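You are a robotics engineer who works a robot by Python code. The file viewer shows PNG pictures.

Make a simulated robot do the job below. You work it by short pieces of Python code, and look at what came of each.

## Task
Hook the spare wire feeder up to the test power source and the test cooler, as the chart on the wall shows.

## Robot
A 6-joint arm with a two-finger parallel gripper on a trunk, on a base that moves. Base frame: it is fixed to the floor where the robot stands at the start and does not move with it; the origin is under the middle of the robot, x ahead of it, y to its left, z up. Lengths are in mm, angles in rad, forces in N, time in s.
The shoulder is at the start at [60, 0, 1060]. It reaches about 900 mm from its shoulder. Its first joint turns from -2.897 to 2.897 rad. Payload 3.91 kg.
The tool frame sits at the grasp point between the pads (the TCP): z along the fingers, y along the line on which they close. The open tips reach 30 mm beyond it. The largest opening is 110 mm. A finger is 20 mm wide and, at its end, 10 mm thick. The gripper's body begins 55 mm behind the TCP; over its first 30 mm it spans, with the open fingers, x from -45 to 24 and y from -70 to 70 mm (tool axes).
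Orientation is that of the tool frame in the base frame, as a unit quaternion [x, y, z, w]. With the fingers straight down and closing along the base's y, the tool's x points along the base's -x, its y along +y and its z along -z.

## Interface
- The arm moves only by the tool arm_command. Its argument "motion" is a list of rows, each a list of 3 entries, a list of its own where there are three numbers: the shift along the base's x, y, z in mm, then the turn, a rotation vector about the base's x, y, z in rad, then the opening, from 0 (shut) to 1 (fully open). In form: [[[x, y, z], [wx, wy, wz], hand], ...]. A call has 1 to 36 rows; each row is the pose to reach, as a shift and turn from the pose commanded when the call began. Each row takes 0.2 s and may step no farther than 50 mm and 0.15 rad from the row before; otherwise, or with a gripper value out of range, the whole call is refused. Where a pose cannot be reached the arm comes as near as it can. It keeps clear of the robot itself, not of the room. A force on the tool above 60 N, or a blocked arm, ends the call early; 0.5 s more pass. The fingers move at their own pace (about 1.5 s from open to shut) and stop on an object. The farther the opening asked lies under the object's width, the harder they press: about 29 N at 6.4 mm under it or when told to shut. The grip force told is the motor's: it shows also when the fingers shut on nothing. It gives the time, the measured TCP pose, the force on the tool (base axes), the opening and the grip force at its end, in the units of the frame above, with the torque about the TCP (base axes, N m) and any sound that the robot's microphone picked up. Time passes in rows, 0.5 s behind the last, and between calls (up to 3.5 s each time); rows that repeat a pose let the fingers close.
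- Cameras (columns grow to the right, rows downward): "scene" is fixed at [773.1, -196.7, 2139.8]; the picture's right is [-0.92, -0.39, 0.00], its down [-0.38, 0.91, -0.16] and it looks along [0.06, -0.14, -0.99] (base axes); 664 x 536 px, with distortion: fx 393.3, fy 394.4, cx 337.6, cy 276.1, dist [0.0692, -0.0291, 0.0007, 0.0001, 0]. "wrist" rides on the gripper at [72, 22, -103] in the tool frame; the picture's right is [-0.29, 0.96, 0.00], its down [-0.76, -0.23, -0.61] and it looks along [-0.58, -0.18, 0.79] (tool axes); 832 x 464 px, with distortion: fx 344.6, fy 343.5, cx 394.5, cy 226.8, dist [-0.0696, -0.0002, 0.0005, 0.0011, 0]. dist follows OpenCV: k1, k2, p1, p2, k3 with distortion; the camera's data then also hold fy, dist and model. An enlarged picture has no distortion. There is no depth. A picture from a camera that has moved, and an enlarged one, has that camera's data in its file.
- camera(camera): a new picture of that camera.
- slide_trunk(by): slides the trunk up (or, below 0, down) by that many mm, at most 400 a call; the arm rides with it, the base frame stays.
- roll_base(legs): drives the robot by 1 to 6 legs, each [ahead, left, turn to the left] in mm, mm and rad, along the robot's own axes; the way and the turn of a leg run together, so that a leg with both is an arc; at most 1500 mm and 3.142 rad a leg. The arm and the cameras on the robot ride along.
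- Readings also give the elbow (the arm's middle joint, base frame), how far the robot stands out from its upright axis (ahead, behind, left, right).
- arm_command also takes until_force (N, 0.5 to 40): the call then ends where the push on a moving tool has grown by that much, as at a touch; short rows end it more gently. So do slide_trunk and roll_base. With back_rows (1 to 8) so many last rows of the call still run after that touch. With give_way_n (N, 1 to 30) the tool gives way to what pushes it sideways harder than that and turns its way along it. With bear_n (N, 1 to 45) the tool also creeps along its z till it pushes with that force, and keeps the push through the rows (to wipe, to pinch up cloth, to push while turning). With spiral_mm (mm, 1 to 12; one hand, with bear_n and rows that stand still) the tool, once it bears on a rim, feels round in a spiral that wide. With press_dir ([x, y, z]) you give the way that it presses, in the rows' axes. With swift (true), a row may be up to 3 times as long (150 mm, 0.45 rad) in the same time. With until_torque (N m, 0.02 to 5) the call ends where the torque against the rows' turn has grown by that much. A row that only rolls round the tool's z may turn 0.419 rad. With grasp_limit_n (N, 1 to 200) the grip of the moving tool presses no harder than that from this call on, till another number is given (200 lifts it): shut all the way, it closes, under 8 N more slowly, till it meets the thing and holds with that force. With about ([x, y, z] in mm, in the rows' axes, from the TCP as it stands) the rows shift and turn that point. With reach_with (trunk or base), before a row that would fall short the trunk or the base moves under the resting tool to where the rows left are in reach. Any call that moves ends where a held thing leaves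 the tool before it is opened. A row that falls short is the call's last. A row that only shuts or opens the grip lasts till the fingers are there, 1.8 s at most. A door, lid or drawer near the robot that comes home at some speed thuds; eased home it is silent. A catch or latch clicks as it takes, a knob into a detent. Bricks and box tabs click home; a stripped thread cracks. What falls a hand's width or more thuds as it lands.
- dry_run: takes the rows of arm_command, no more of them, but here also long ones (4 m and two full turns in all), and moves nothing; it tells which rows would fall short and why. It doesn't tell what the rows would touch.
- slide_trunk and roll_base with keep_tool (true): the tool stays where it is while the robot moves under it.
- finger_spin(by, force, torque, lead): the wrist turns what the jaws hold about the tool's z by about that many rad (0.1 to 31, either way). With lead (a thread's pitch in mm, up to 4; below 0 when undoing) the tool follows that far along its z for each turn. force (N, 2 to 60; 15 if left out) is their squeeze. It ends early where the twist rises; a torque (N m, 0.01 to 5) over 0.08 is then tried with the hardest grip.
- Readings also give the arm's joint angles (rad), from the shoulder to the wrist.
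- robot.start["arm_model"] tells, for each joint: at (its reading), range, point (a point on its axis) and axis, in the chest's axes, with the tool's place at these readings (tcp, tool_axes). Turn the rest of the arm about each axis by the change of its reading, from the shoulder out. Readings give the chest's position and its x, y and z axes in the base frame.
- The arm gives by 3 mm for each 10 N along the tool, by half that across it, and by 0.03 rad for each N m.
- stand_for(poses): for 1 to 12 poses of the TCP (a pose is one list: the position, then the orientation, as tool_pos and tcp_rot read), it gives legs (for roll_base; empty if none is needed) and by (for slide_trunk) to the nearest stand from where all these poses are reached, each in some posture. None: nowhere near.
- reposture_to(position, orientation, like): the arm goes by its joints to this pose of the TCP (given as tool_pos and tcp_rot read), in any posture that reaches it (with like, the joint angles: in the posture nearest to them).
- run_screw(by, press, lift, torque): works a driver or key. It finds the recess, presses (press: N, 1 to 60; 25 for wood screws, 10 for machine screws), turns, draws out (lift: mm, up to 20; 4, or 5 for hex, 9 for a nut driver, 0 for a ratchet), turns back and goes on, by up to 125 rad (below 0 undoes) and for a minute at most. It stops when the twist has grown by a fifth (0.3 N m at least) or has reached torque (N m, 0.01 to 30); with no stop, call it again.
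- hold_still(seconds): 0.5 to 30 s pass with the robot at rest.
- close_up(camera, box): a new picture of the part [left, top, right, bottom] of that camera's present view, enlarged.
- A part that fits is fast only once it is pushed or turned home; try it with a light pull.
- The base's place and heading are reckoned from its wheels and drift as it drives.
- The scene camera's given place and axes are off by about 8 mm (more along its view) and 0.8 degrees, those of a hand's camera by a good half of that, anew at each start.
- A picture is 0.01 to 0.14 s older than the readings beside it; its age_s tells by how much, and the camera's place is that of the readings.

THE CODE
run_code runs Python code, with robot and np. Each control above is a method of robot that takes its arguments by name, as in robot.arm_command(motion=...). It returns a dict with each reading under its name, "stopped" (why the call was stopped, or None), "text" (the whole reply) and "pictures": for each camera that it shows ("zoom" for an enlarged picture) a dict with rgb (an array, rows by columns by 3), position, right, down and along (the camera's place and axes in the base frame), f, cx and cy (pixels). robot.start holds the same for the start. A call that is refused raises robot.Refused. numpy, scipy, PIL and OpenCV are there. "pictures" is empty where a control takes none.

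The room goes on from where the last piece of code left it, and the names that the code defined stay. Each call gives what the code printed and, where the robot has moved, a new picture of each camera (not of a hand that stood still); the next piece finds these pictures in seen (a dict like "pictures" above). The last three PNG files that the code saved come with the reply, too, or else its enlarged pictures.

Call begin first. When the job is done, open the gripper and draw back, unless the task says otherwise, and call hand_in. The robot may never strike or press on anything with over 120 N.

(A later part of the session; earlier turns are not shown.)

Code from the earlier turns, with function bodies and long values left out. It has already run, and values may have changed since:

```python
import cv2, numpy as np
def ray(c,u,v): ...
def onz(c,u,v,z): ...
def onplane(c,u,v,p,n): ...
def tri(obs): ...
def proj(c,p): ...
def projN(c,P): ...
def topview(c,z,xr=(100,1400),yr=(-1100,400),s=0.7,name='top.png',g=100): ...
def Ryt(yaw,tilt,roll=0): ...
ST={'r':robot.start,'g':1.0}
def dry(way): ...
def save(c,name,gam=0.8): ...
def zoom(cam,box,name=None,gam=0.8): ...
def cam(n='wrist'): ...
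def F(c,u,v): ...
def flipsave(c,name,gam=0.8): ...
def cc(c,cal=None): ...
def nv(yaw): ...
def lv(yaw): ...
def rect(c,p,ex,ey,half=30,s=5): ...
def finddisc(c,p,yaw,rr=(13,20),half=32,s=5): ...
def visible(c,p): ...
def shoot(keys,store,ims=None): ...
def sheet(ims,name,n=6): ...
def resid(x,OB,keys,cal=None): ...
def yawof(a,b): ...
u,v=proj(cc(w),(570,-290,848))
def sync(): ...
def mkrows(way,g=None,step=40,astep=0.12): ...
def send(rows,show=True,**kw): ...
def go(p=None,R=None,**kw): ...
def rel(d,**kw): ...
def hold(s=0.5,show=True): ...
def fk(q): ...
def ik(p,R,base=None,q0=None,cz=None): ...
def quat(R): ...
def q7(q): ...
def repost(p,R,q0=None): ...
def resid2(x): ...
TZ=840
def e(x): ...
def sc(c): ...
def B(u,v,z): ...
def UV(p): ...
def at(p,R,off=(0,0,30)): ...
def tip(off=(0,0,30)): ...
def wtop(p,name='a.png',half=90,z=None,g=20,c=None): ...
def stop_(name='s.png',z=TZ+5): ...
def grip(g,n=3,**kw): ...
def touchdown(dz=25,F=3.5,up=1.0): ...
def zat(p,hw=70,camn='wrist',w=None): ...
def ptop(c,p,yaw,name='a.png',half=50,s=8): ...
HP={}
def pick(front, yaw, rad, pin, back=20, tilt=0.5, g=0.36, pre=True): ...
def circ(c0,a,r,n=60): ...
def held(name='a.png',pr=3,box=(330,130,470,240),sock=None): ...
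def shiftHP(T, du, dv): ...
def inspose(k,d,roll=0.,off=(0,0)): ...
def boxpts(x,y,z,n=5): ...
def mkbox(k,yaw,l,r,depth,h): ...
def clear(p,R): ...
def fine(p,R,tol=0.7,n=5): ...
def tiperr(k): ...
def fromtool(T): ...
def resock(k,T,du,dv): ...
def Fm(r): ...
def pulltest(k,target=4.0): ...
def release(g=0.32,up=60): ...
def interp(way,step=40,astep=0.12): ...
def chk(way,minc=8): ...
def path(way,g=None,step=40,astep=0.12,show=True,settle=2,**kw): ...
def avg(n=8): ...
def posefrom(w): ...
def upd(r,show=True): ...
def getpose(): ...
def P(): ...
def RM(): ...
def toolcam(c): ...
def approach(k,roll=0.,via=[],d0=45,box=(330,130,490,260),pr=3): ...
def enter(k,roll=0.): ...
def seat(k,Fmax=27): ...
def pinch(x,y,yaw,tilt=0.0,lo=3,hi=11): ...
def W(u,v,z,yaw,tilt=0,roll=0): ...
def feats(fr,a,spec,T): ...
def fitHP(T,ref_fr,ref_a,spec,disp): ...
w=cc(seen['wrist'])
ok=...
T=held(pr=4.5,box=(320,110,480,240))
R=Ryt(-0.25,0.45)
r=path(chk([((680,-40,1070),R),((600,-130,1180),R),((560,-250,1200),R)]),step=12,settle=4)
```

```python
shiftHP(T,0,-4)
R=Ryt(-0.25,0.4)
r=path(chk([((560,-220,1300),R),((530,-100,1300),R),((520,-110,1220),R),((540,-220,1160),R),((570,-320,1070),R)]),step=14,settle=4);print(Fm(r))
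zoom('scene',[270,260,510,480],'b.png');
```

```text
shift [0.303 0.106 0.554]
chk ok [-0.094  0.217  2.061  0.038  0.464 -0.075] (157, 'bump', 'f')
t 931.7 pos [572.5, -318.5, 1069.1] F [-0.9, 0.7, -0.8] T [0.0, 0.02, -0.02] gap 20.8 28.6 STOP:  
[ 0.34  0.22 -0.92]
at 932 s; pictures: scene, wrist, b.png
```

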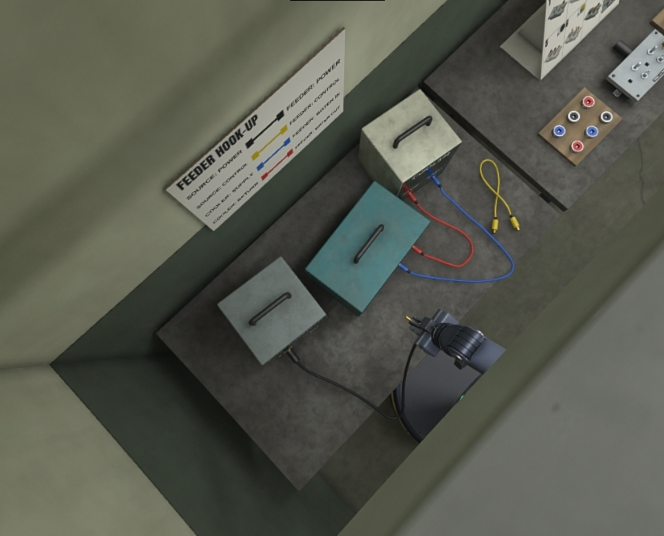

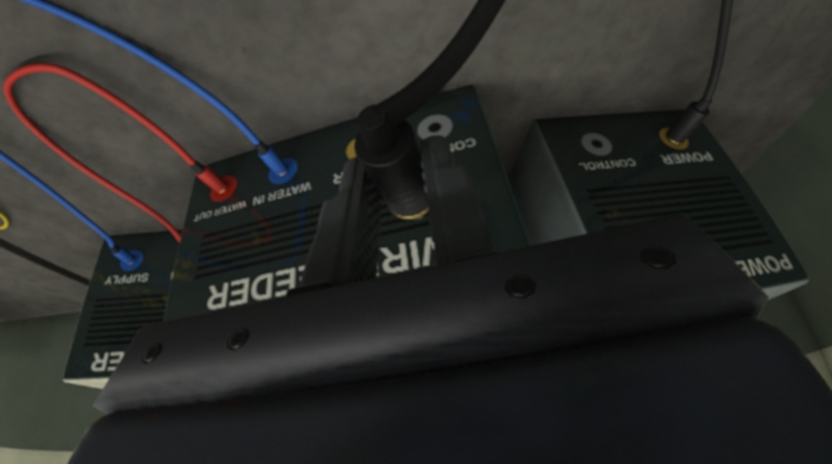

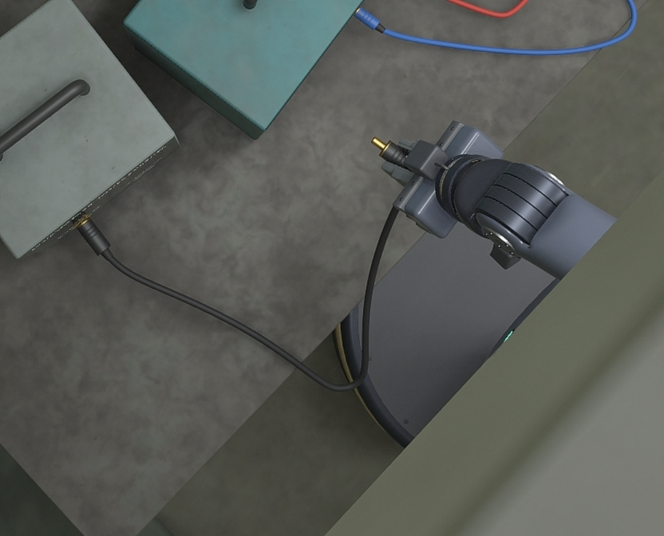

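```python
r=upd(robot.slide_trunk(by=-170,keep_tool=True));sync();print(r['chest position'])
p,R=inspose('fP',70)
path(chk([(p+[0,0,40],R),inspose('fP',55),inspose('fP',35)]),step=14,astep=0.08,settle=4);print(tiperr('fP'))
T=held(sock='fP',pr=4.5,box=(330,150,490,280))
```

```text
t 934.7 pos [572.6, -319.3, 1069.3] F [0.7, 0.5, -2.0] T [0.05, -0.02, -0.01] gap 20.8 28.8 STOP:  
[165.8, -195.5, 968.3]
chk ok [ 0.067  0.336  1.898  0.231  0.425 -0.386] (72, 'bump', 'f')
t 938.8 pos [619.8, -393.7, 911.9] F [0.0, 0.8, -1.2] T [0.02, 0.01, -0.01] gap 20.8 28.8 STOP:  
(array([-34.532,  -1.895,  -0.064]), array([ 0.   , -0.001]))
at 939 s; pictures: scene, wrist, a.png
```

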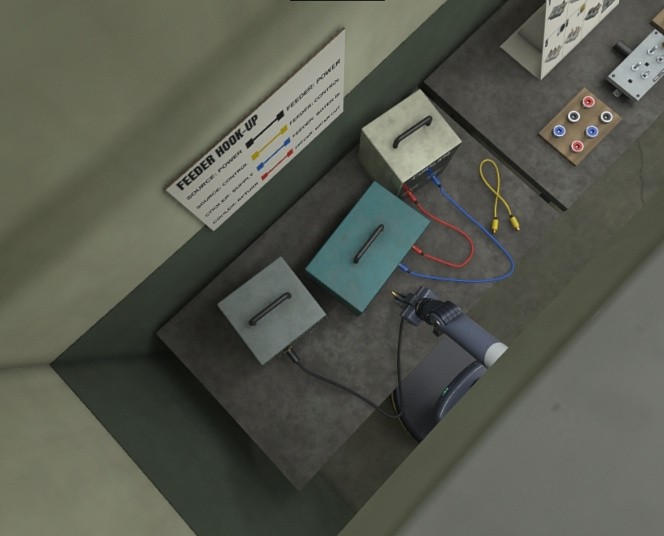

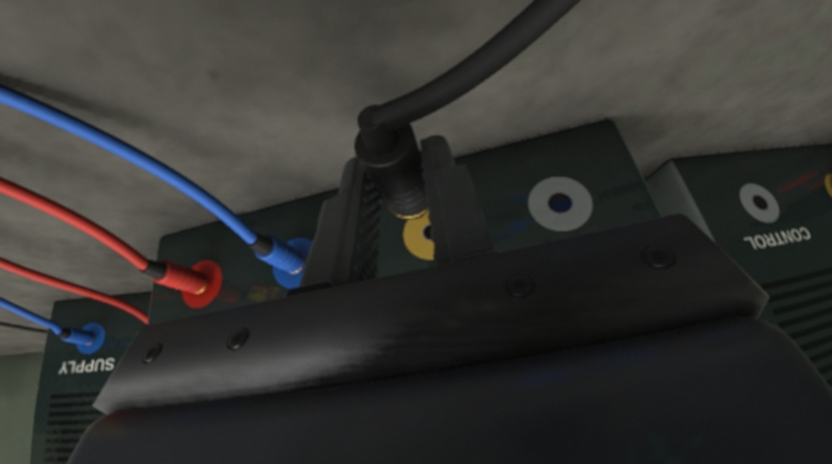

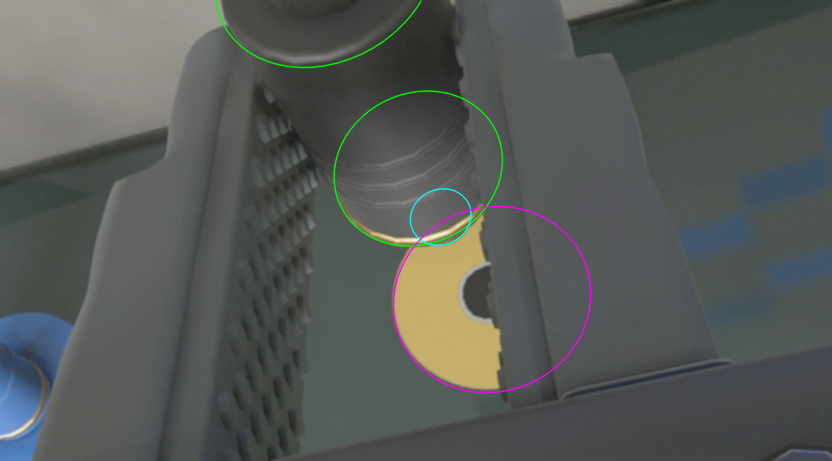

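```python
resock('fP',T,0,-3)
path(chk([inspose('fP',8)]),step=8,settle=2,show=False)
ok=False
if enter('fP')>5: ok=seat('fP',30);print('snap',ok)
T=held(sock='fP',pr=4.5,box=(330,130,490,260))
if ok: pulltest('fP')
```

```text
socket moved [ 0.025  0.095 -0.541] (np.float64(489.6255427846713), np.float64(296.27666054508364))
chk ok [ 0.052  0.397  1.815  0.205  0.445 -0.347] (45, 'bump', 'f')
fine 4 [ 1.241 -0.184  0.79 ]
(array([-5.161, -0.07 , -0.578]), array([0.   , 0.004]))
t 948.5 pos [663.8, -402.4, 911.9] F [-2.5, -0.3, -0.2] T [-0.01, 0.05, -0.05] gap 20.8 29.4 STOP: stopped in row 14: the force on the tool changed by as much  
STOPPED stopped in row 14: the force on the tool changed by as much as was asked; the commanded pose now lies on the row's line, as far along as the tool got [663.8, -402.4, 911.9] [-2.5, -0.3, -0.2]
(array([11.585, -0.394, -0.896]), array([-0.006, -0.012]))
[11.182 -0.233 -0.125] Fn -3.6 [-4.03 -1.05 -3.61] [0.0, 0.23, -0.11] 20.8 None
[11.383 -0.586 -0.625] Fn -8.0 [-7.86  1.57 -2.98] [0.03, 0.21, -0.02] 20.8 None
[12.96  -0.667 -0.047] Fn -12.4 [-12.22   2.29  -1.87] [0.08, 0.21, -0.01] 20.8 None
[12.209 -1.236 -2.43 ] Fn -15.0 [-14.73   2.88  -2.7 ] [0.07, 0.36, -0.1] 20.8 None
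  >> heard: snap
[16.141  0.539 -0.666] Fn -11.9 [-12.23   0.42  -2.36] [-0.01, 0.3, -0.14] 20.8 snap
snap True
pull -4.0 [-4.48 -1.27 -4.29] [17.201 -0.355 -0.263] None
pull -0.7 [-1.29 -2.19 -4.94] [17.624  0.837 -0.912] None
pull 4.1 [ 3.55 -2.47 -4.82] [16.366  0.388 -0.355] None
relaxed [ 1.65 -1.24 -4.07] [16.327  0.37  -0.316]
at 957 s; pictures: scene, wrist, a.png
```

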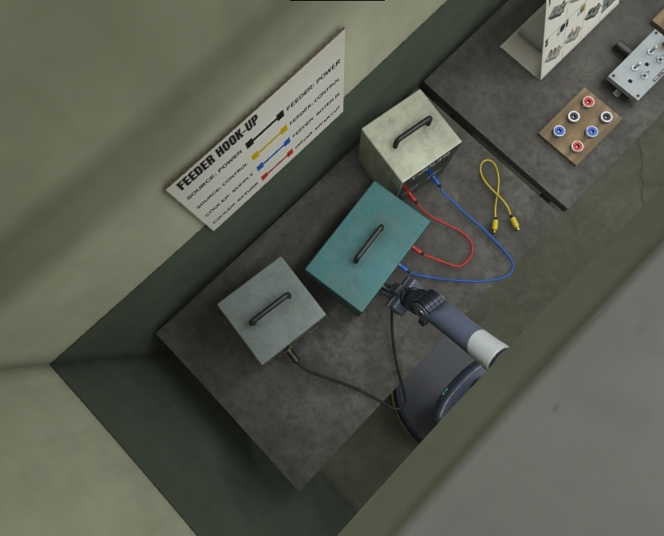

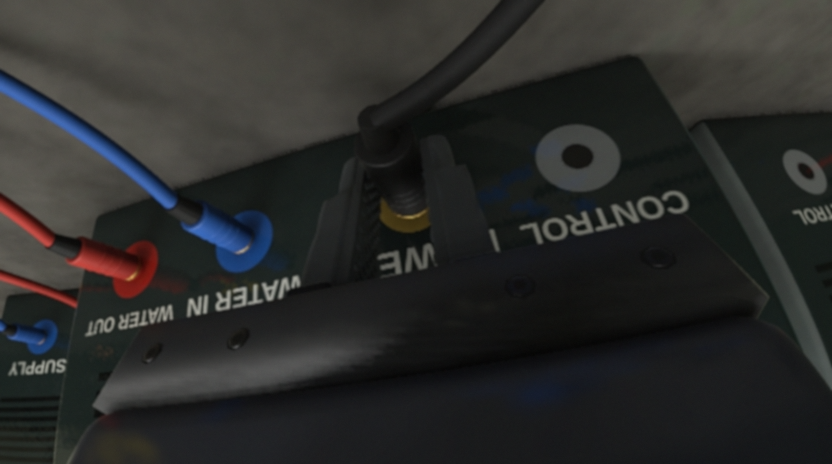

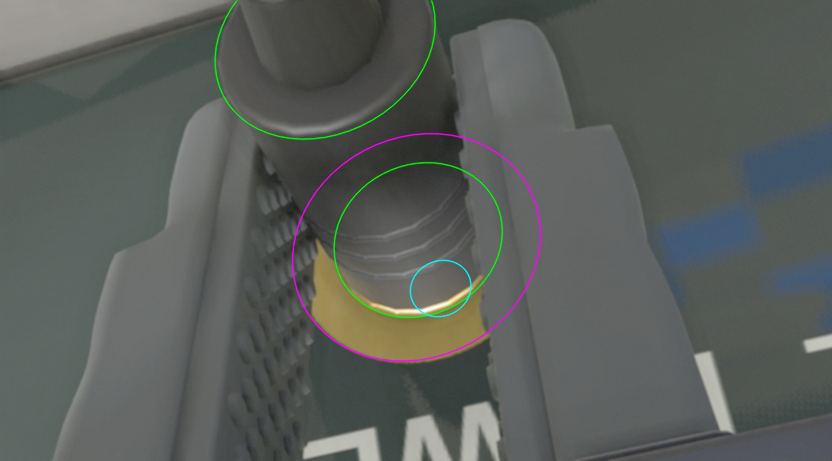

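```python
release(0.4)
R=Ryt(-0.4,0.2)
r=path(chk([(ST['cp']+[-30,10,40],None),(at(B(660,-250,1050),R),R)]),step=25)
r=upd(robot.slide_trunk(by=90));sync()
r=upd(robot.roll_base(legs=[[0,-110,0]]));sync();print(r['robot x, y, heading'],r['chest position'])
stop_('a.png');zoom('scene',[460,145,560,245],'b.png');
```

```text
t 958.8 pos [668.2, -403.2, 910.8] F [-0.2, 0.5, -0.3] T [0.02, 0.02, -0.01] gap 43.5 0.1 STOP:  
t 960.3 pos [639.5, -395.2, 965.5] F [-0.1, 0.5, 0.7] T [0.01, -0.03, 0.03] gap 43.5 0.0 STOP:  
chk ok [ 0.377  0.136  1.503  0.073  1.316 -0.377] (63, 'bump', 'f')
t 963.0 pos [509.4, -476.6, 1081.1] F [-0.2, 0.2, -0.5] T [-0.03, 0.01, -0.02] gap 43.5 0.1 STOP:  
t 964.6 pos [508.7, -476.9, 1171.4] F [-1.0, -0.6, 0.4] T [0.0, 0.0, 0.0] gap 43.5 0.0 STOP:  
t 965.9 pos [468.6, -579.5, 1171.4] F [-0.2, -0.6, 0.1] T [-0.02, 0.01, 0.05] gap 43.5 0.0 STOP:  
[126.7, -296.4, -0.391] [124.9, -297.1, 1059.9]
at 966 s; pictures: scene, wrist, a.png, b.png
```

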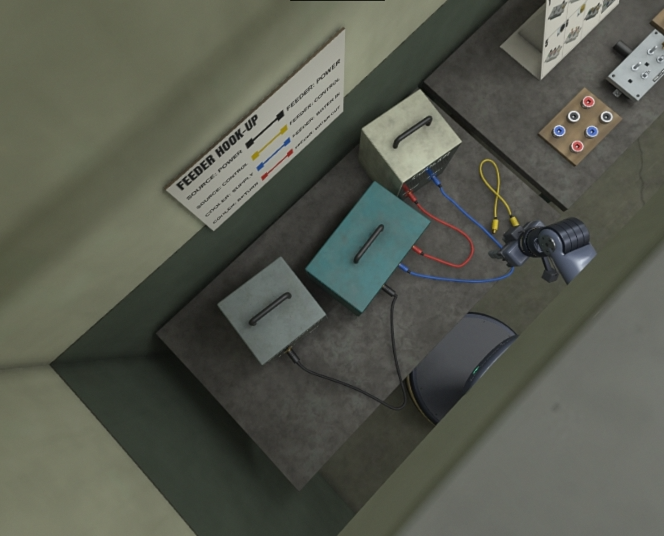

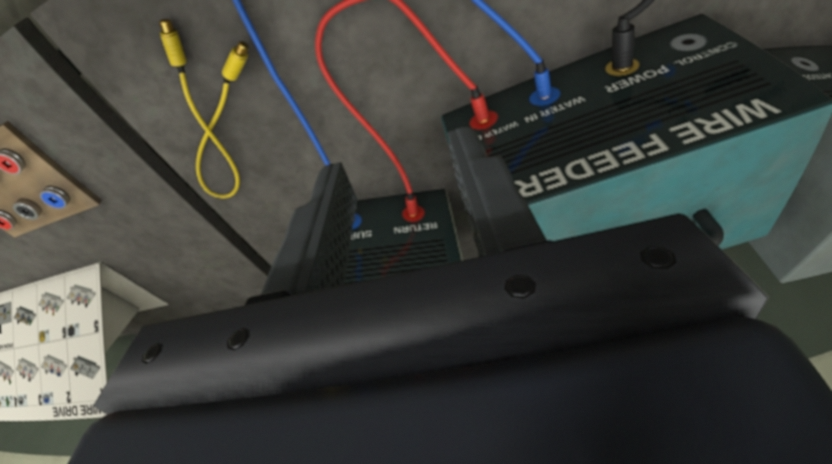

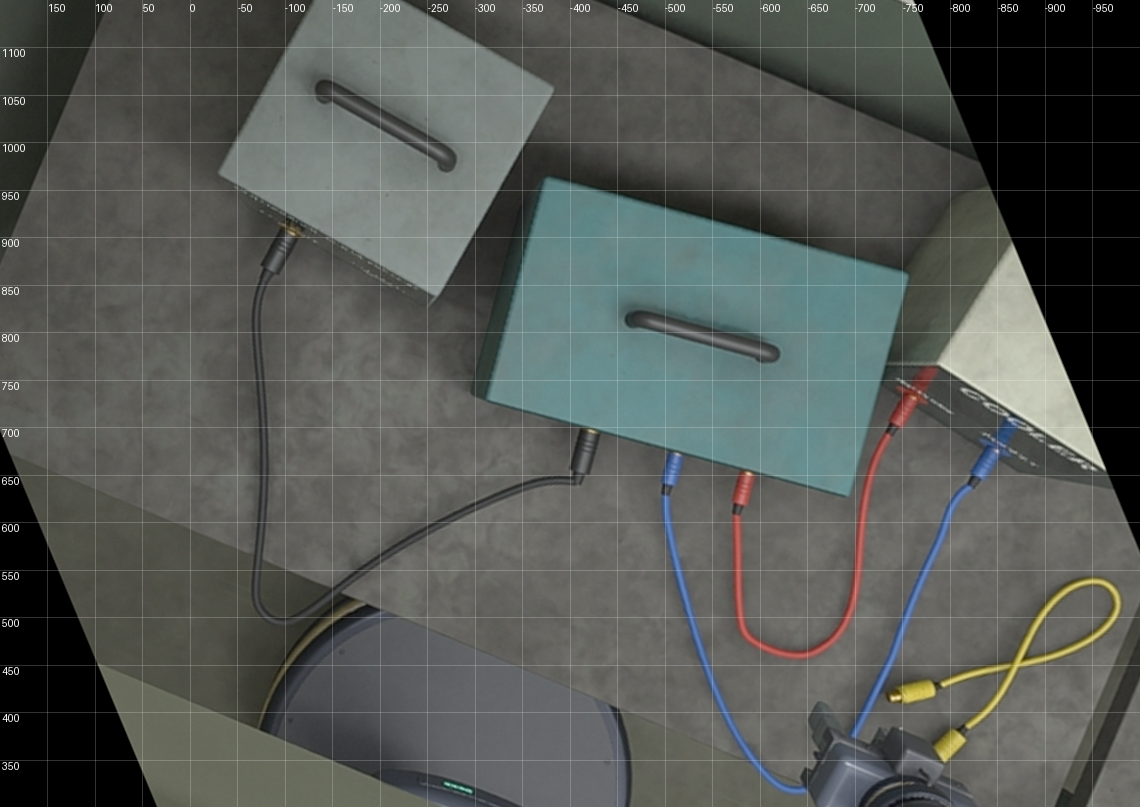

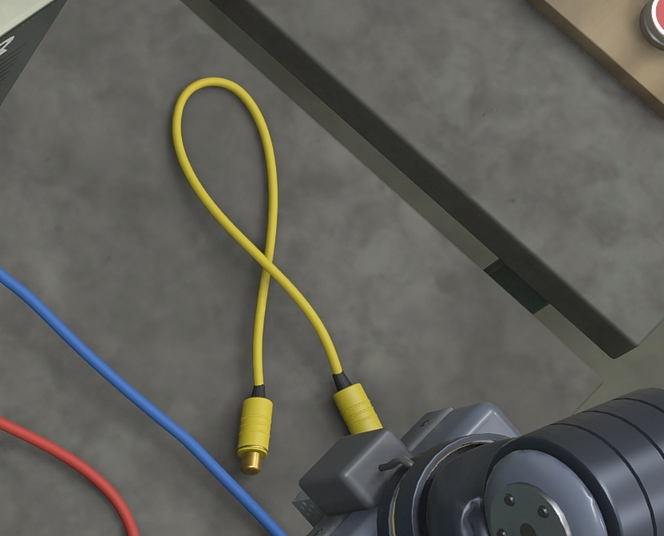

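```python
yaw=2.35;pc=np.array([365,-797,TZ+11.]);R=Ryt(yaw,0.1)
way=[(at((420,-700,1080),Ryt(-1.5,0.1)),Ryt(-1.5,0.1)),(at((390,-770,1030),Ryt(-2.8,0.1)),Ryt(-2.8,0.1)),(at(pc+10*nv(yaw)+[0,0,130],R),R),(at(pc+10*nv(yaw)+[0,0,65],R),R)]
r=path(chk(way),g=0.6,step=25,astep=0.14,settle=4);print(r['joint angles'])
c=zat(pc,150);ptop(c,pc,yaw)
R=Ryt(yaw,0.5);print(ik(at(pc,R),R,q0=np.delete(r['joint angles'],2)))
```

```text
chk ok [ 0.804  0.804  1.256 -0.042  1.174  2.756] (158, 'body', 't')
t 973.8 pos [359.2, -792.9, 944.0] F [-0.4, 0.1, 0.0] T [0.02, -0.01, 0.0] gap 65.5 0.0 STOP:  
[0.805, 0.805, 0.0, 1.255, -0.045, 1.178, 2.759]
(array([ 0.741,  1.178,  0.832, -0.161,  1.607,  2.835]), 0.0)
at 974 s; pictures: scene, wrist, a.png
```

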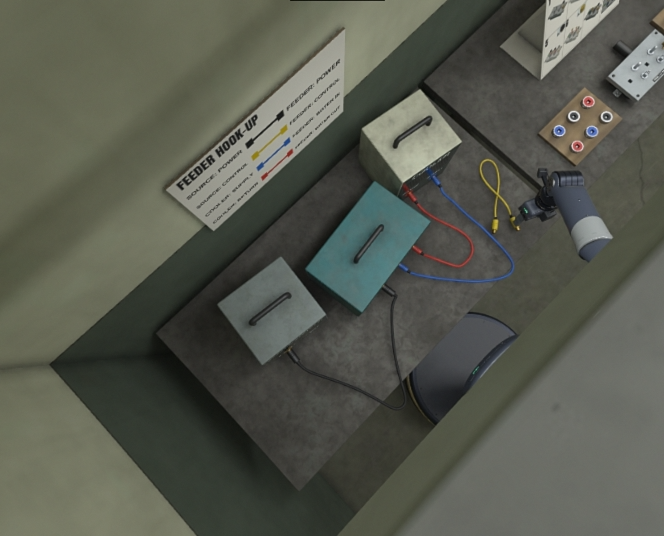

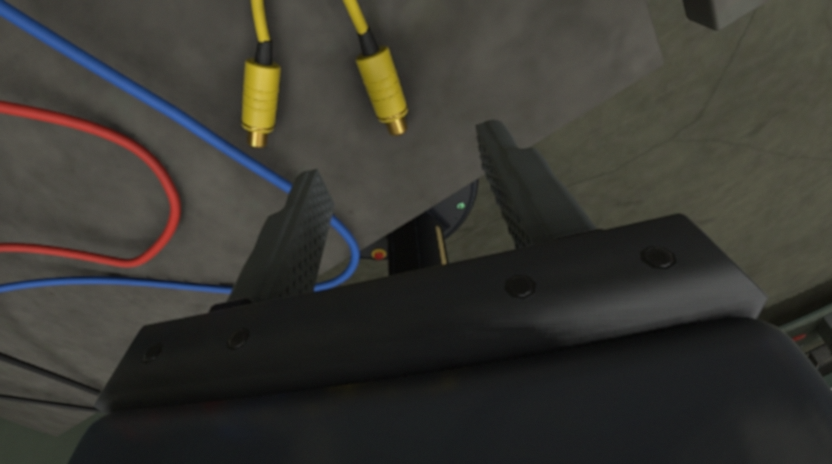

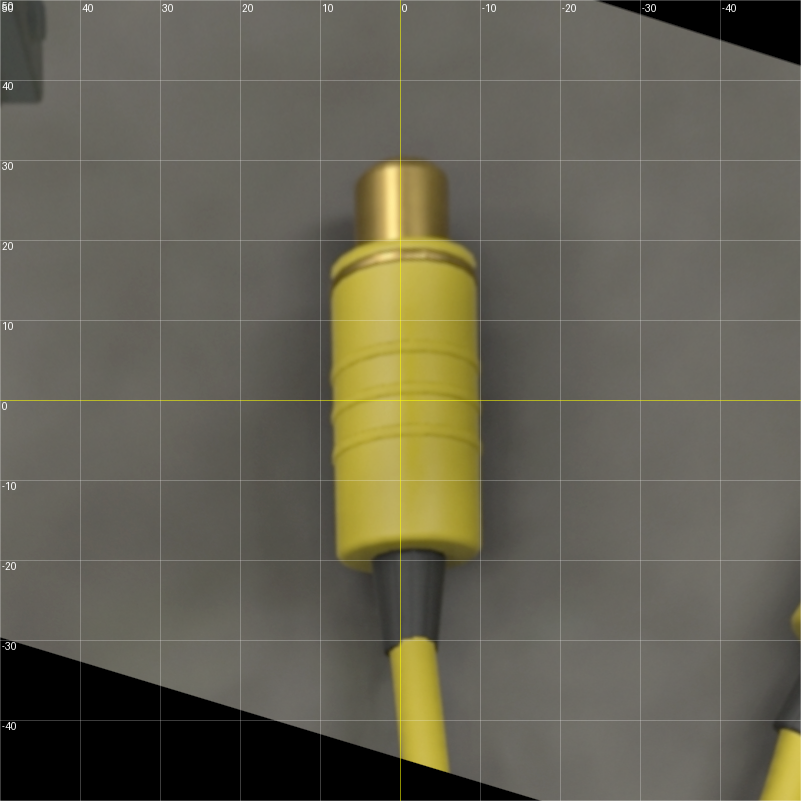

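```python
HP['L']=37
pick(pc+17.5*nv(yaw)-0.5*lv(yaw),yaw+0.02,9.2,12,back=20,g=0.36)
r=rel((0,0,50),step=12,settle=3)
T=held(pr=6,box=(320,110,480,240))
way=[((380,-790,1000),Ryt(2.5,0.3)),((400,-780,1080),Ryt(3.6,0.2)),((410,-770,1160),Ryt(4.8,0.4)),((420,-765,1250),Ryt(5.6,0.5))]
r=path(chk(way),step=15,astep=0.12,settle=2)
r=upd(robot.slide_trunk(by=80));sync();print(r['chest position'])
r=path(chk([((420,-760,1400),Ryt(-0.65,0.6))]),step=12,settle=4);hold(2);print(Fm(ST['r']))
zoom('scene',[440,90,664,290],'b.png');
```

```text
chk ok [ 0.736  1.161  0.844 -0.168  1.609  2.82 ] (66, 'cam', 't')
t 975.7 pos [375.8, -804.4, 884.1] F [0.6, 0.8, -0.4] T [-0.02, 0.0, 0.0] gap 39.7 0.0 STOP:  
t 978.0 pos [376.1, -805.0, 871.4] F [0.1, -0.9, 0.3] T [0.0, 0.0, 0.01] gap 39.7 0.1 STOP: stopped in row 9: the force on the tool changed by as much a 
STOPPED stopped in row 9: the force on the tool changed by as much as was asked; the commanded pose now lies on the row's line, as far along as the tool got [376.1, -805.0, 871.4] [0.1, -0.9, 0.3]
low corner z 839.6536917079724
t 978.6 pos [375.7, -805.4, 871.9] F [-0.9, 0.7, 0.0] T [-0.04, 0.02, 0.02] gap 39.7 0.0 STOP:  
t 980.6 pos [375.8, -805.2, 872.1] F [-0.4, 0.6, -0.4] T [0.0, 0.01, -0.02] gap 16.9 29.0 STOP:  
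front in tool [-15.225  -0.14   35.135] axis [-0.876  0.     0.482]
t 982.3 pos [376.4, -807.5, 922.9] F [0.2, 0.8, -0.5] T [-0.01, 0.01, -0.01] gap 16.9 28.9 STOP:  
chk ok [ 0.781  0.3    1.143  0.239  1.258 -0.511] (138, 'cam', 't')
t 990.4 pos [421.3, -766.6, 1251.3] F [0.4, 0.4, -0.6] T [-0.01, -0.07, 0.02] gap 17.0 29.3 STOP:  
t 992.0 pos [421.4, -766.2, 1329.2] F [0.2, 0.7, -1.3] T [-0.01, -0.01, -0.03] gap 17.0 28.8 STOP:  
[125.3, -297.4, 1139.6]
chk ok [ 0.805  0.27   1.001  0.305  1.352 -0.533] (394, 'body', 'c')
t 994.8 pos [421.0, -760.1, 1400.4] F [-0.5, 0.0, -1.1] T [-0.01, -0.01, -0.02] gap 17.0 29.0 STOP:  
t 997.5 pos [421.0, -760.2, 1400.3] F [-0.4, 0.0, -1.0] T [-0.03, -0.03, -0.02] gap 16.9 29.0 STOP:  
[ 0.06  0.09 -0.68]
at 998 s; pictures: scene, wrist, a.png, b.png
```

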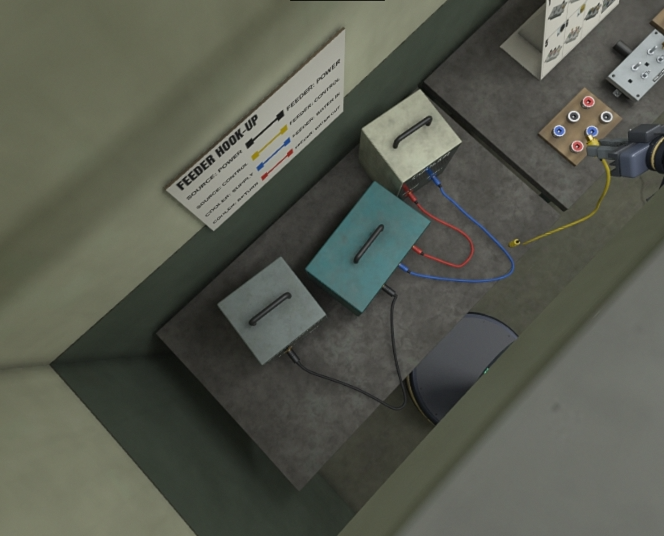

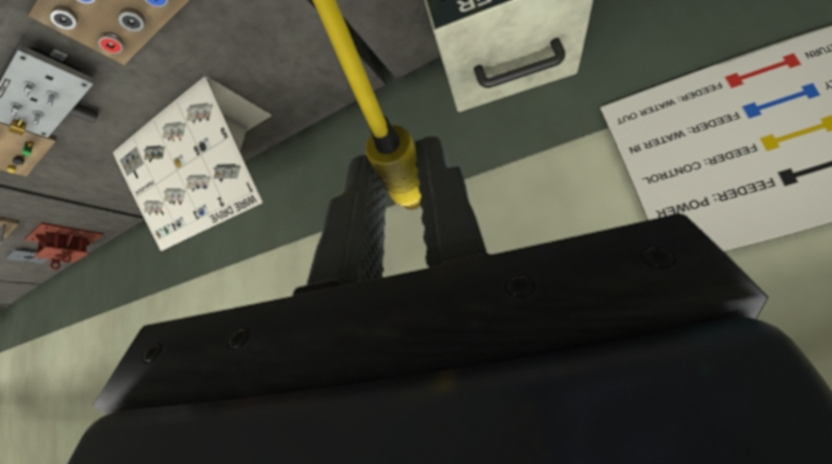

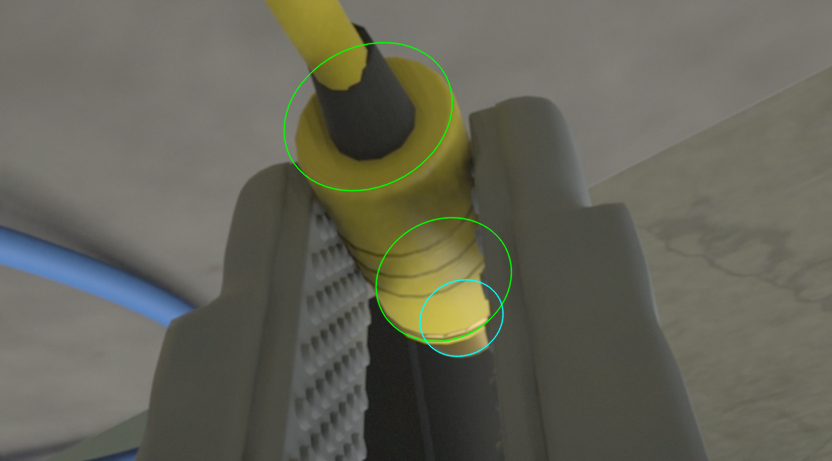

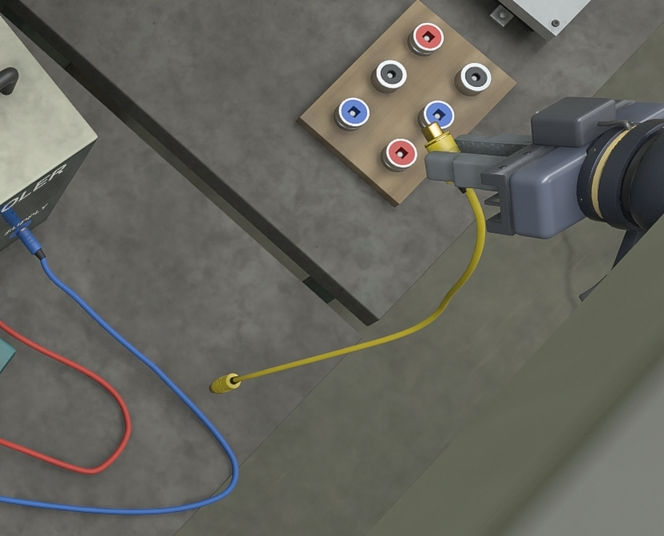

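```python
def Wt(u,v,z,yaw,tilt=0,roll=0): return (B(u,v,z),Ryt(yaw,tilt,roll))
path(chk([Wt(690,-540,1440,-0.6,0.6)]),step=10,settle=5,show=False);hold(3,False)
sA=sc(zoom('scene',[470,190,570,290],'a.png'));pA=P()
path(chk([Wt(720,-250,1440,-0.45,0.6),Wt(760,60,1440,-0.4,0.6),Wt(790,110,1440,-0.4,0.6)]),step=12,settle=6);hold(4)
sB=sc(zoom('scene',[290,290,420,420],'b.png'));pB=P()
```

```text
chk ok [ 0.781  0.332  0.8    0.311  1.492 -0.514] (449, 'body', 'c')
REACH [ 773.287 -195.517 1440.   ] [-0.709  0.617  0.387 -0.382  1.656  0.59 ] [-0.727  0.777  0.11  -0.397  1.769  0.56 ] 0.0
Traceback (most recent call last):
  File "code116", line 5, in <module>
    path(chk([Wt(720,-250,1440,-0.45,0.6),Wt(760,60,1440,-0.4,0.6),Wt(790,110,1440,-0.4,0.6)]),step=12,settle=6);hold(4)
         ~~~^^^^^^^^^^^^^^^^^^^^^^^^^^^^^^^^^^^^^^^^^^^^^^^^^^^^^^^^^^^^^^^^^^^^^^^^^^^^^^^^^^
  File "code52", line 15, in chk
    if e>1 or q2[2]<0.12 or np.abs(q2-q).max()>0.7: print('REACH',p,q,q2,e);raise RuntimeError('reach')
                                                                            ^^^^^^^^^^^^^^^^^^^^^^^^^^^
RuntimeError: reach
at 1008 s; pictures: scene, wrist, a.png
```

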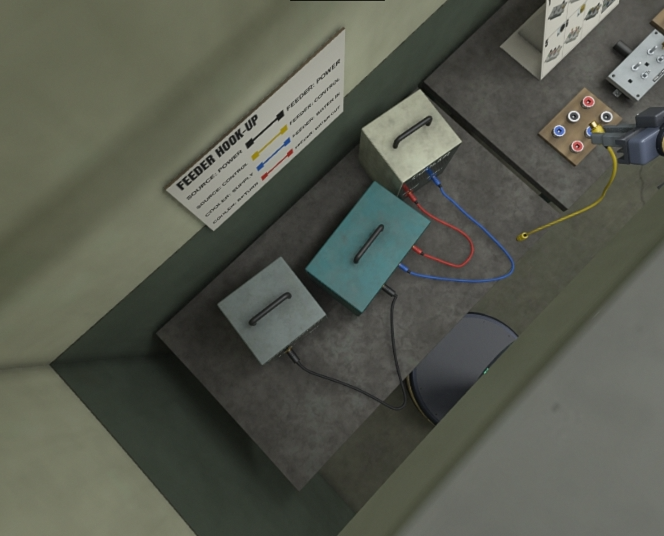

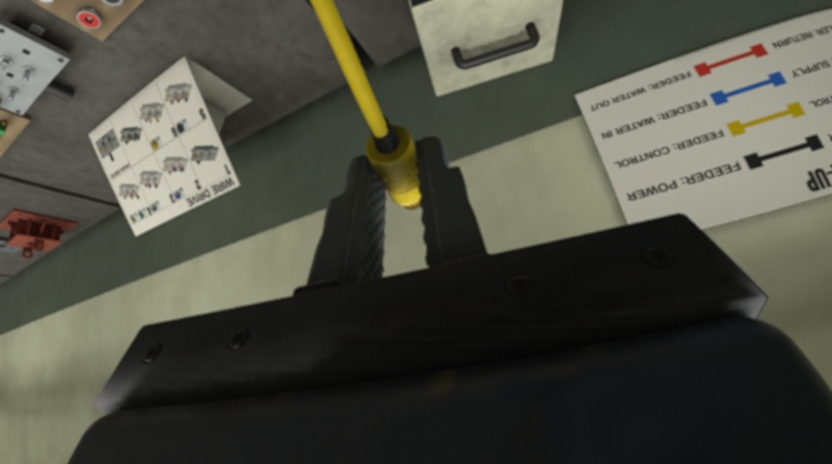

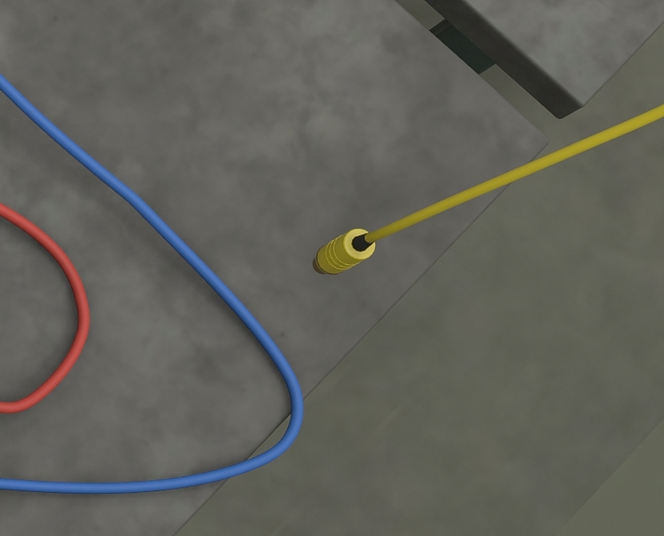

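```python
path(chk([Wt(720,-400,1450,-0.5,0.6),Wt(730,-150,1450,-0.4,0.6)]),step=12,settle=4)
r=upd(robot.roll_base(legs=[[0,220,0]]));sync();print(r['robot x, y, heading'],UV(P()))
hold(5)
sB=sc(zoom('scene',[330,300,430,400],'b.png'));pB=P();print(UV(pB))
```

```text
chk ok [-0.244  0.13   1.005 -0.143  1.423  0.231] (447, 'body', 'f')
t 1016.8 pos [620.9, -415.4, 1449.6] F [0.8, -0.3, -0.3] T [0.0, -0.07, -0.02] gap 16.9 29.1 STOP:  
t 1019.2 pos [703.2, -211.6, 1450.6] F [-0.3, 0.2, -0.8] T [0.01, -0.06, -0.01] gap 16.9 29.0 STOP:  
[205.2, -91.9, -0.39] [ 729.966   70.094 1449.259]
t 1024.9 pos [702.8, -211.3, 1450.4] F [-0.3, -0.2, -0.7] T [-0.01, -0.04, 0.0] gap 16.9 29.4 STOP:  
[ 730.906   69.556 1449.464]
at 1026 s; pictures: scene, wrist, b.png
```

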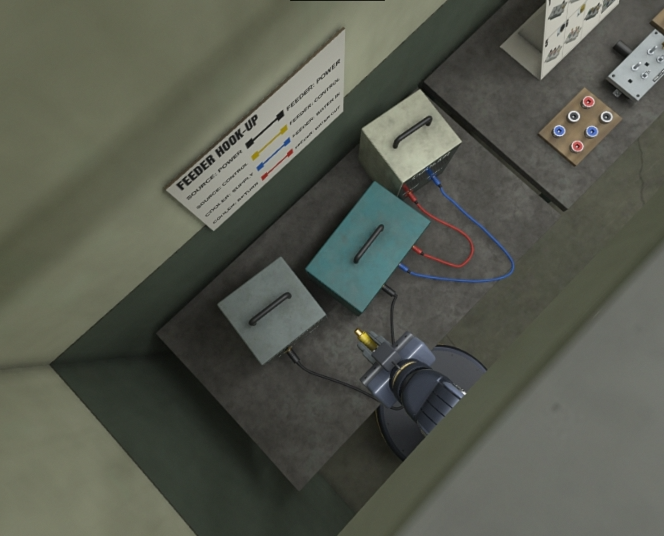

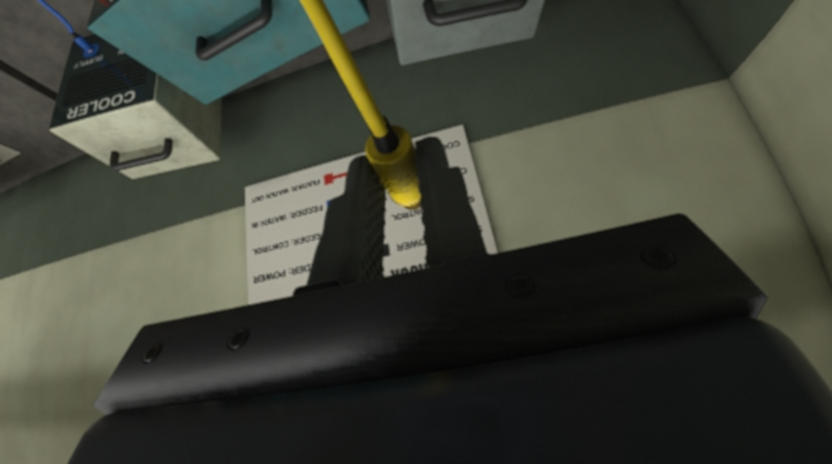

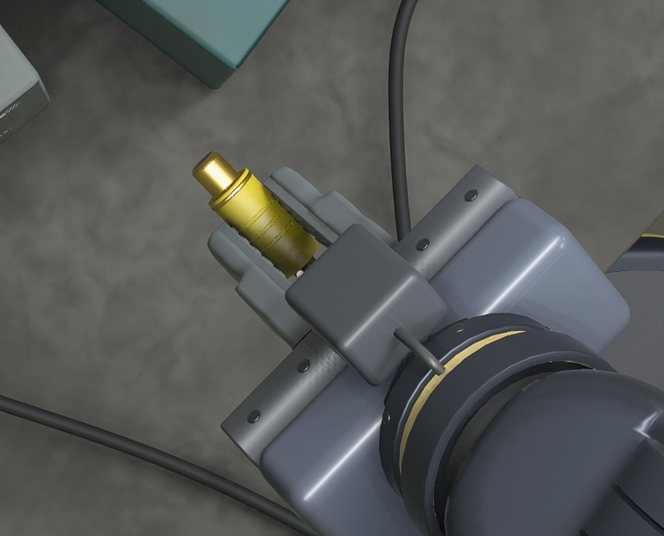

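```python
print(P(), UV(P()), ST if len(str(ST))<600 else list(ST.keys()))
r=robot.camera(camera='scene'); 
from PIL import Image
Image.fromarray(r['pictures']['scene']['rgb']).save('s.png')
r2=robot.camera(camera='wrist')
Image.fromarray(r2['pictures']['wrist']['rgb']).save('w.png')
```

```text
[ 703.314 -210.737 1449.464] [ 730.906   69.556 1449.464] ['r', 'g', 'cp', 'cR', 'pose']
at 1031 s; pictures: s.png, w.png
```

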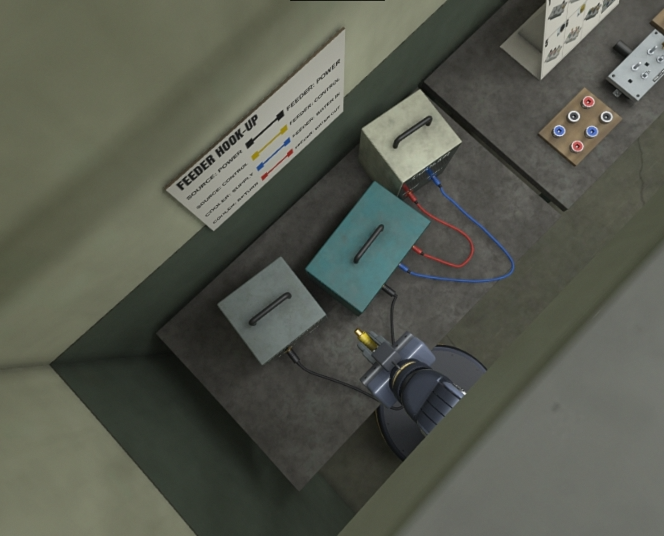

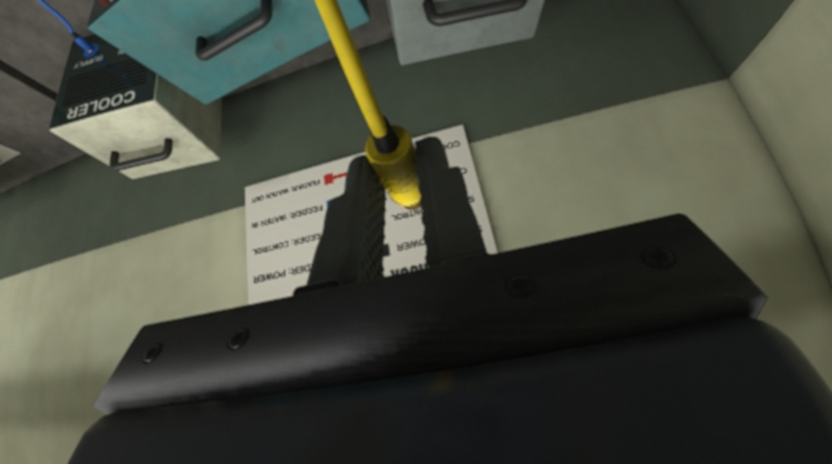

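```python
path(chk([Wt(780,380,1450,-0.4,0.6)]),step=25,settle=6)
hold(3)
pB=P().copy()
w=cam('scene');u,v=proj(sc(w),B(695,380,930));print(u,v)
sB=sc(zoom('scene',[u-60,v-48,u+60,v+48],'a.png'))
```

```text
REACH [ 850.853   33.994 1449.933] [-0.737  0.72   0.173 -0.402  1.765  0.57 ] [-0.773  0.807  0.035 -0.424  1.799  0.574] 7.0
Traceback (most recent call last):
  File "code119", line 1, in <module>
    path(chk([Wt(780,380,1450,-0.4,0.6)]),step=25,settle=6)
         ~~~^^^^^^^^^^^^^^^^^^^^^^^^^^^^^
  File "code52", line 15, in chk
    if e>1 or q2[2]<0.12 or np.abs(q2-q).max()>0.7: print('REACH',p,q,q2,e);raise RuntimeError('reach')
                                                                            ^^^^^^^^^^^^^^^^^^^^^^^^^^^
RuntimeError: reach
at 1031 s; pictures: none, as the robot has not moved
```

```python
path(chk([Wt(720,350,1435,-0.4,0.6)]),step=25,settle=6)
hold(3)
pB=P().copy()
w=cam('scene');u,v=proj(sc(w),B(635,350,930));print(u,v)
sB=sc(zoom('scene',[u-60,v-48,u+60,v+48],'a.png'))
```

```text
chk ok [-0.849  0.589  0.444 -0.445  1.677  0.713] (444, 'body', 'f')
t 1038.8 pos [800.5, 51.4, 1435.4] F [-0.3, -0.7, -1.2] T [-0.02, -0.06, 0.0] gap 16.9 28.9 STOP:  
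t 1042.5 pos [800.5, 51.4, 1435.4] F [0.2, -0.8, -0.2] T [-0.02, 0.01, -0.01] gap 16.9 28.6 STOP:  
316.2781347115992 436.57007235290484
at 1044 s; pictures: scene, wrist, a.png
```

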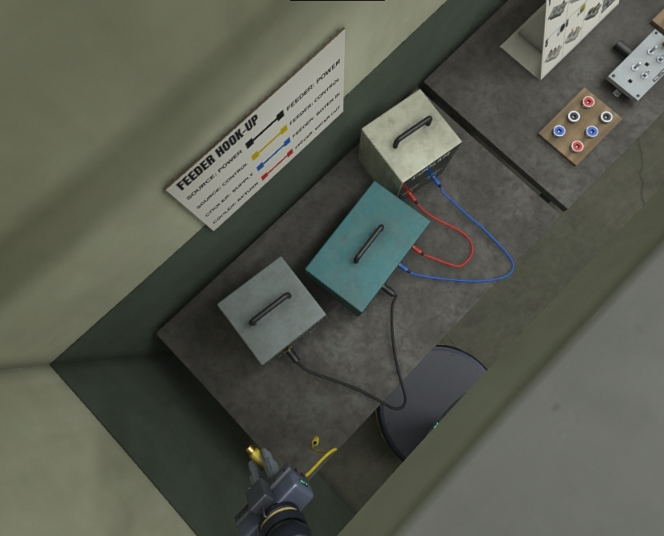

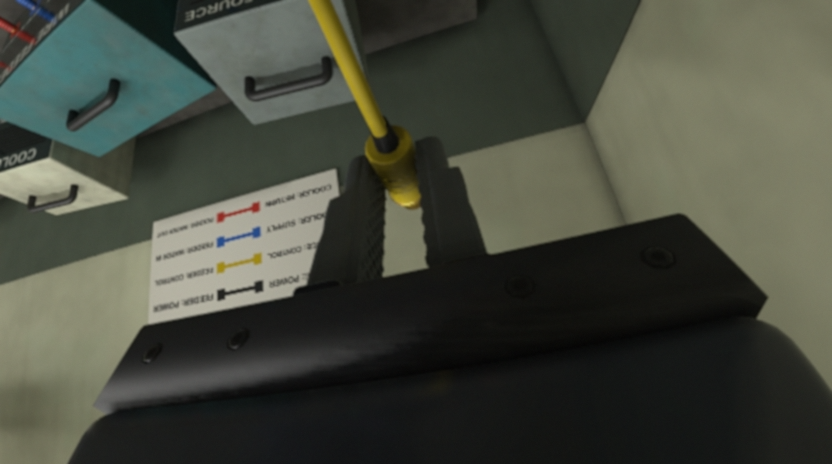

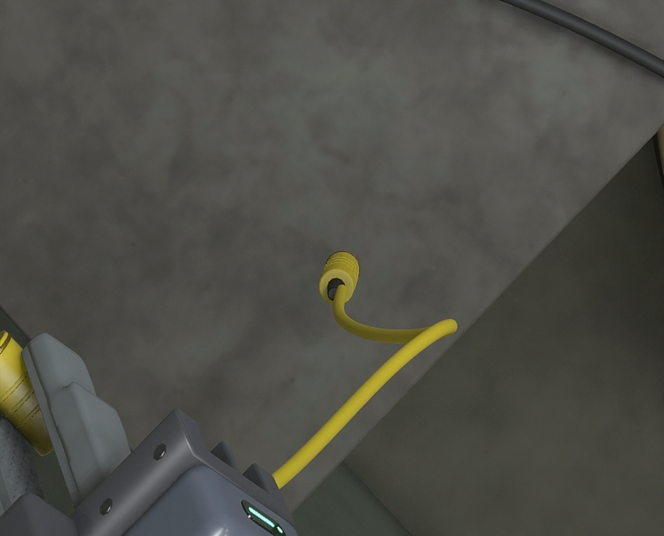

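```python
def rel_tri(obs):
    A=np.zeros((3,3));b=np.zeros(3);rs=[]
    for c,u,v,p in obs:
        o,d=ray(c,u,v);o=o-p;M=np.eye(3)-np.outer(d,d);A+=M;b+=M@o;rs.append((o,M))
    q=np.linalg.solve(A,b);return q,[np.linalg.norm(M@(q-o)) for o,M in rs]
print(pA,pB)
sA_=sA if 'cal' in sA else sA
q,e=rel_tri([(sA,360,243,np.array(pA)),(sB,337,287,pB)]);print(q,UV(q),e)
q2,e=rel_tri([(sA,332,262,np.array(pA)),(sB,343,267,pB)]);print(q2,UV(q2),e)
print(ST['r']['text'])
```

```text
[ 436.954 -760.15  1439.743] [ 799.8     51.014 1436.135]
[ -84.464   36.761 -492.779] [ -92.089    2.257 -492.779] [np.float64(0.9510982176862497), np.float64(0.9510982176862557)]
[ -85.868   36.338 -534.674] [ -93.231    1.336 -534.674] [np.float64(1.8760663581027122), np.float64(1.8760663581027073)]
clock: 1042.5
tool_pos: [800.5, 51.4, 1435.4]
tcp_rot: [0.188, 0.936, -0.059, 0.292]
contact_force: [0.2, -0.8, -0.2]
mean force: [-0.05, 0.03, -0.62]
torque: [-0.02, 0.01, -0.01]
finger_gap: 16.9
grasp_force: 28.6
joint angles: [-0.841, 0.574, 0.0, 0.466, -0.442, 1.662, 0.709]
elbow: [417.9, -39.2, 1459.1]
trunk travel left (down, up): [-579.0, 11.0]
robot x, y, heading: [205.3, -91.9, -0.39]
stands out: [521.0, 296.0, 413.0, 296.0]
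chest position: [207.3, -91.8, 1139.3]
chest axes: [[0.9265, -0.3764, -0.0005], [0.3764, 0.9265, -0.0013], [0.001, 0.001, 1.0]]
at 1044 s; pictures: none, as the robot has not moved
```

```python
path(chk([Wt(720,118,1435,-0.4,0.6),Wt(862,118,1405,-0.4,0.6)]),step=15,settle=6,show=False)
hold(3)
w=[Wt(862,118,1384,-0.4,0.6),Wt(850,118,1376,-0.4,0.6),Wt(830,118,1362,-0.4,0.6),Wt(805,118,1335,-0.4,0.6),Wt(785,118,1290,-0.4,0.58),Wt(765,110,1240,-0.38,0.55)]
path(chk(w),step=5,settle=4)
path(chk([Wt(745,40,1200,-0.33,0.52)]),step=8,settle=4)
stop_()
```

```text
chk ok [-0.274  0.531  0.632 -0.162  1.4    0.264] (385, 'cam', 'f')
t 1057.8 pos [843.3, -215.7, 1405.6] F [-0.3, 0.5, -0.8] T [-0.03, -0.01, -0.01] gap 16.9 28.7 STOP:  
chk ok [-0.309  0.259  1.474 -0.2    0.888  0.385] (240, 'body', 'f')
t 1069.2 pos [751.5, -187.8, 1241.4] F [0.0, 0.2, -1.1] T [0.01, -0.04, 0.0] gap 16.9 29.3 STOP:  
chk ok [-0.122  0.211  1.645 -0.045  0.766  0.086] (206, 'body', 'f')
t 1072.3 pos [706.1, -242.8, 1200.6] F [-0.5, 0.3, -1.0] T [0.01, 0.0, -0.01] gap 16.9 29.7 STOP:
at 1073 s; pictures: scene, wrist, s.png
```

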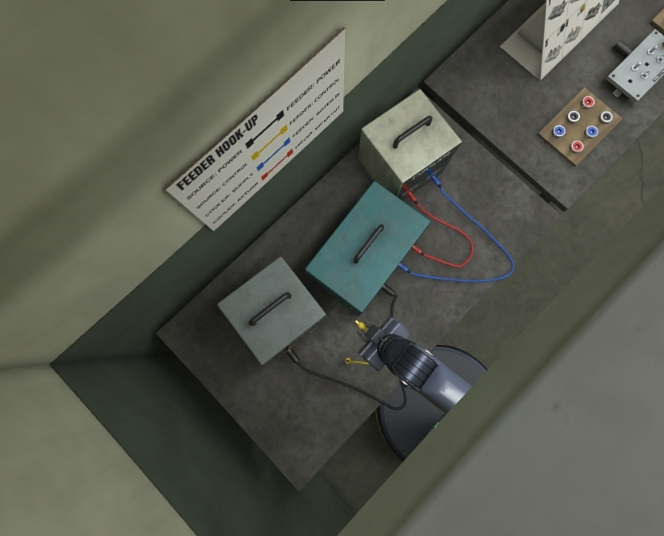

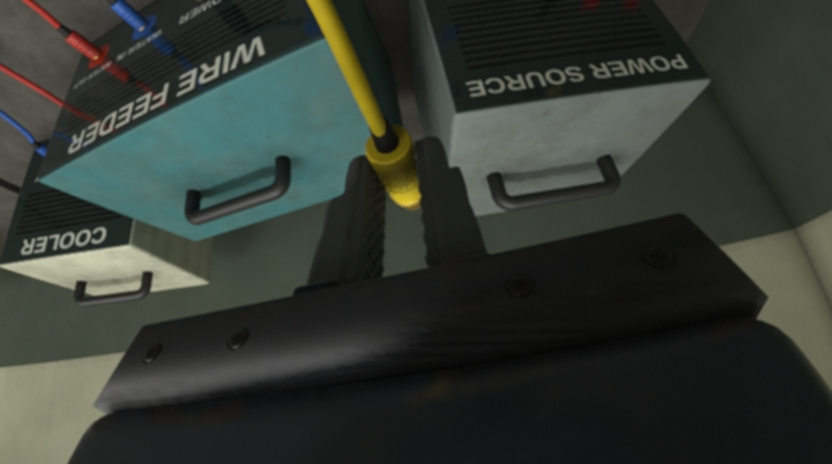

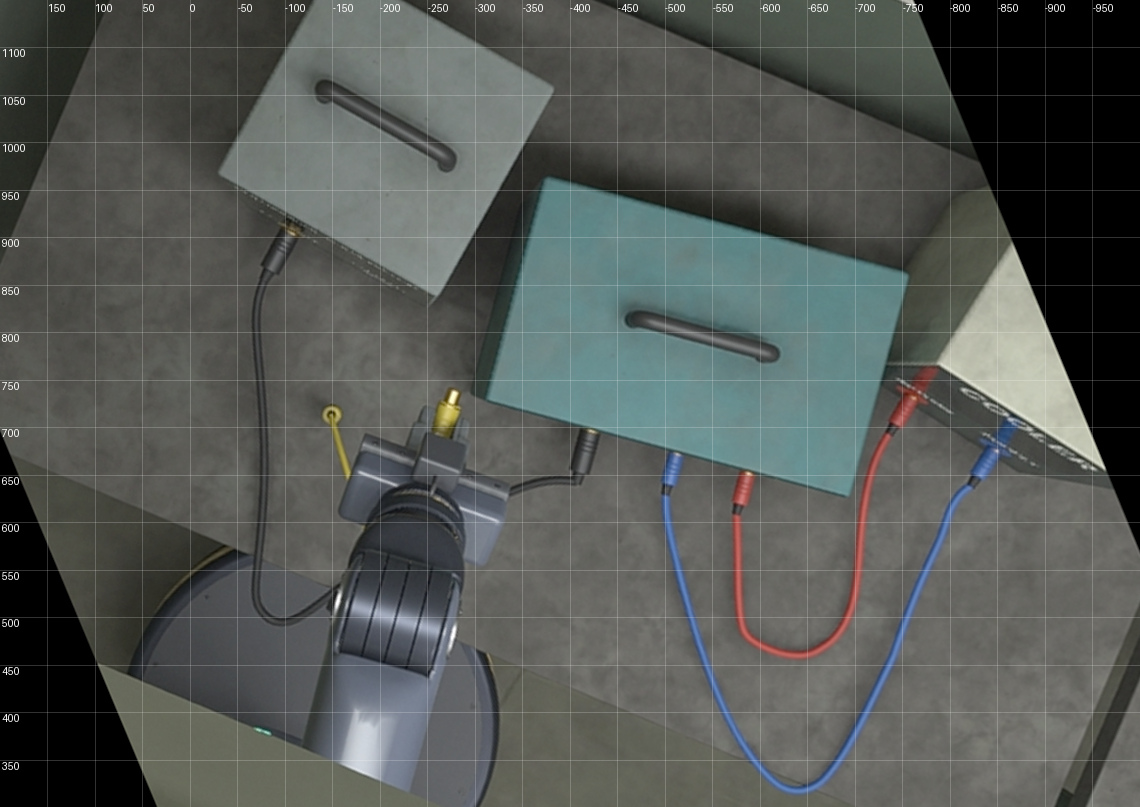

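```python
c=zat(np.array([700,-160,860.]),30,'scene');save(c,'a.png',0.8)
```

```text
at 1073 s; pictures: a.png
```

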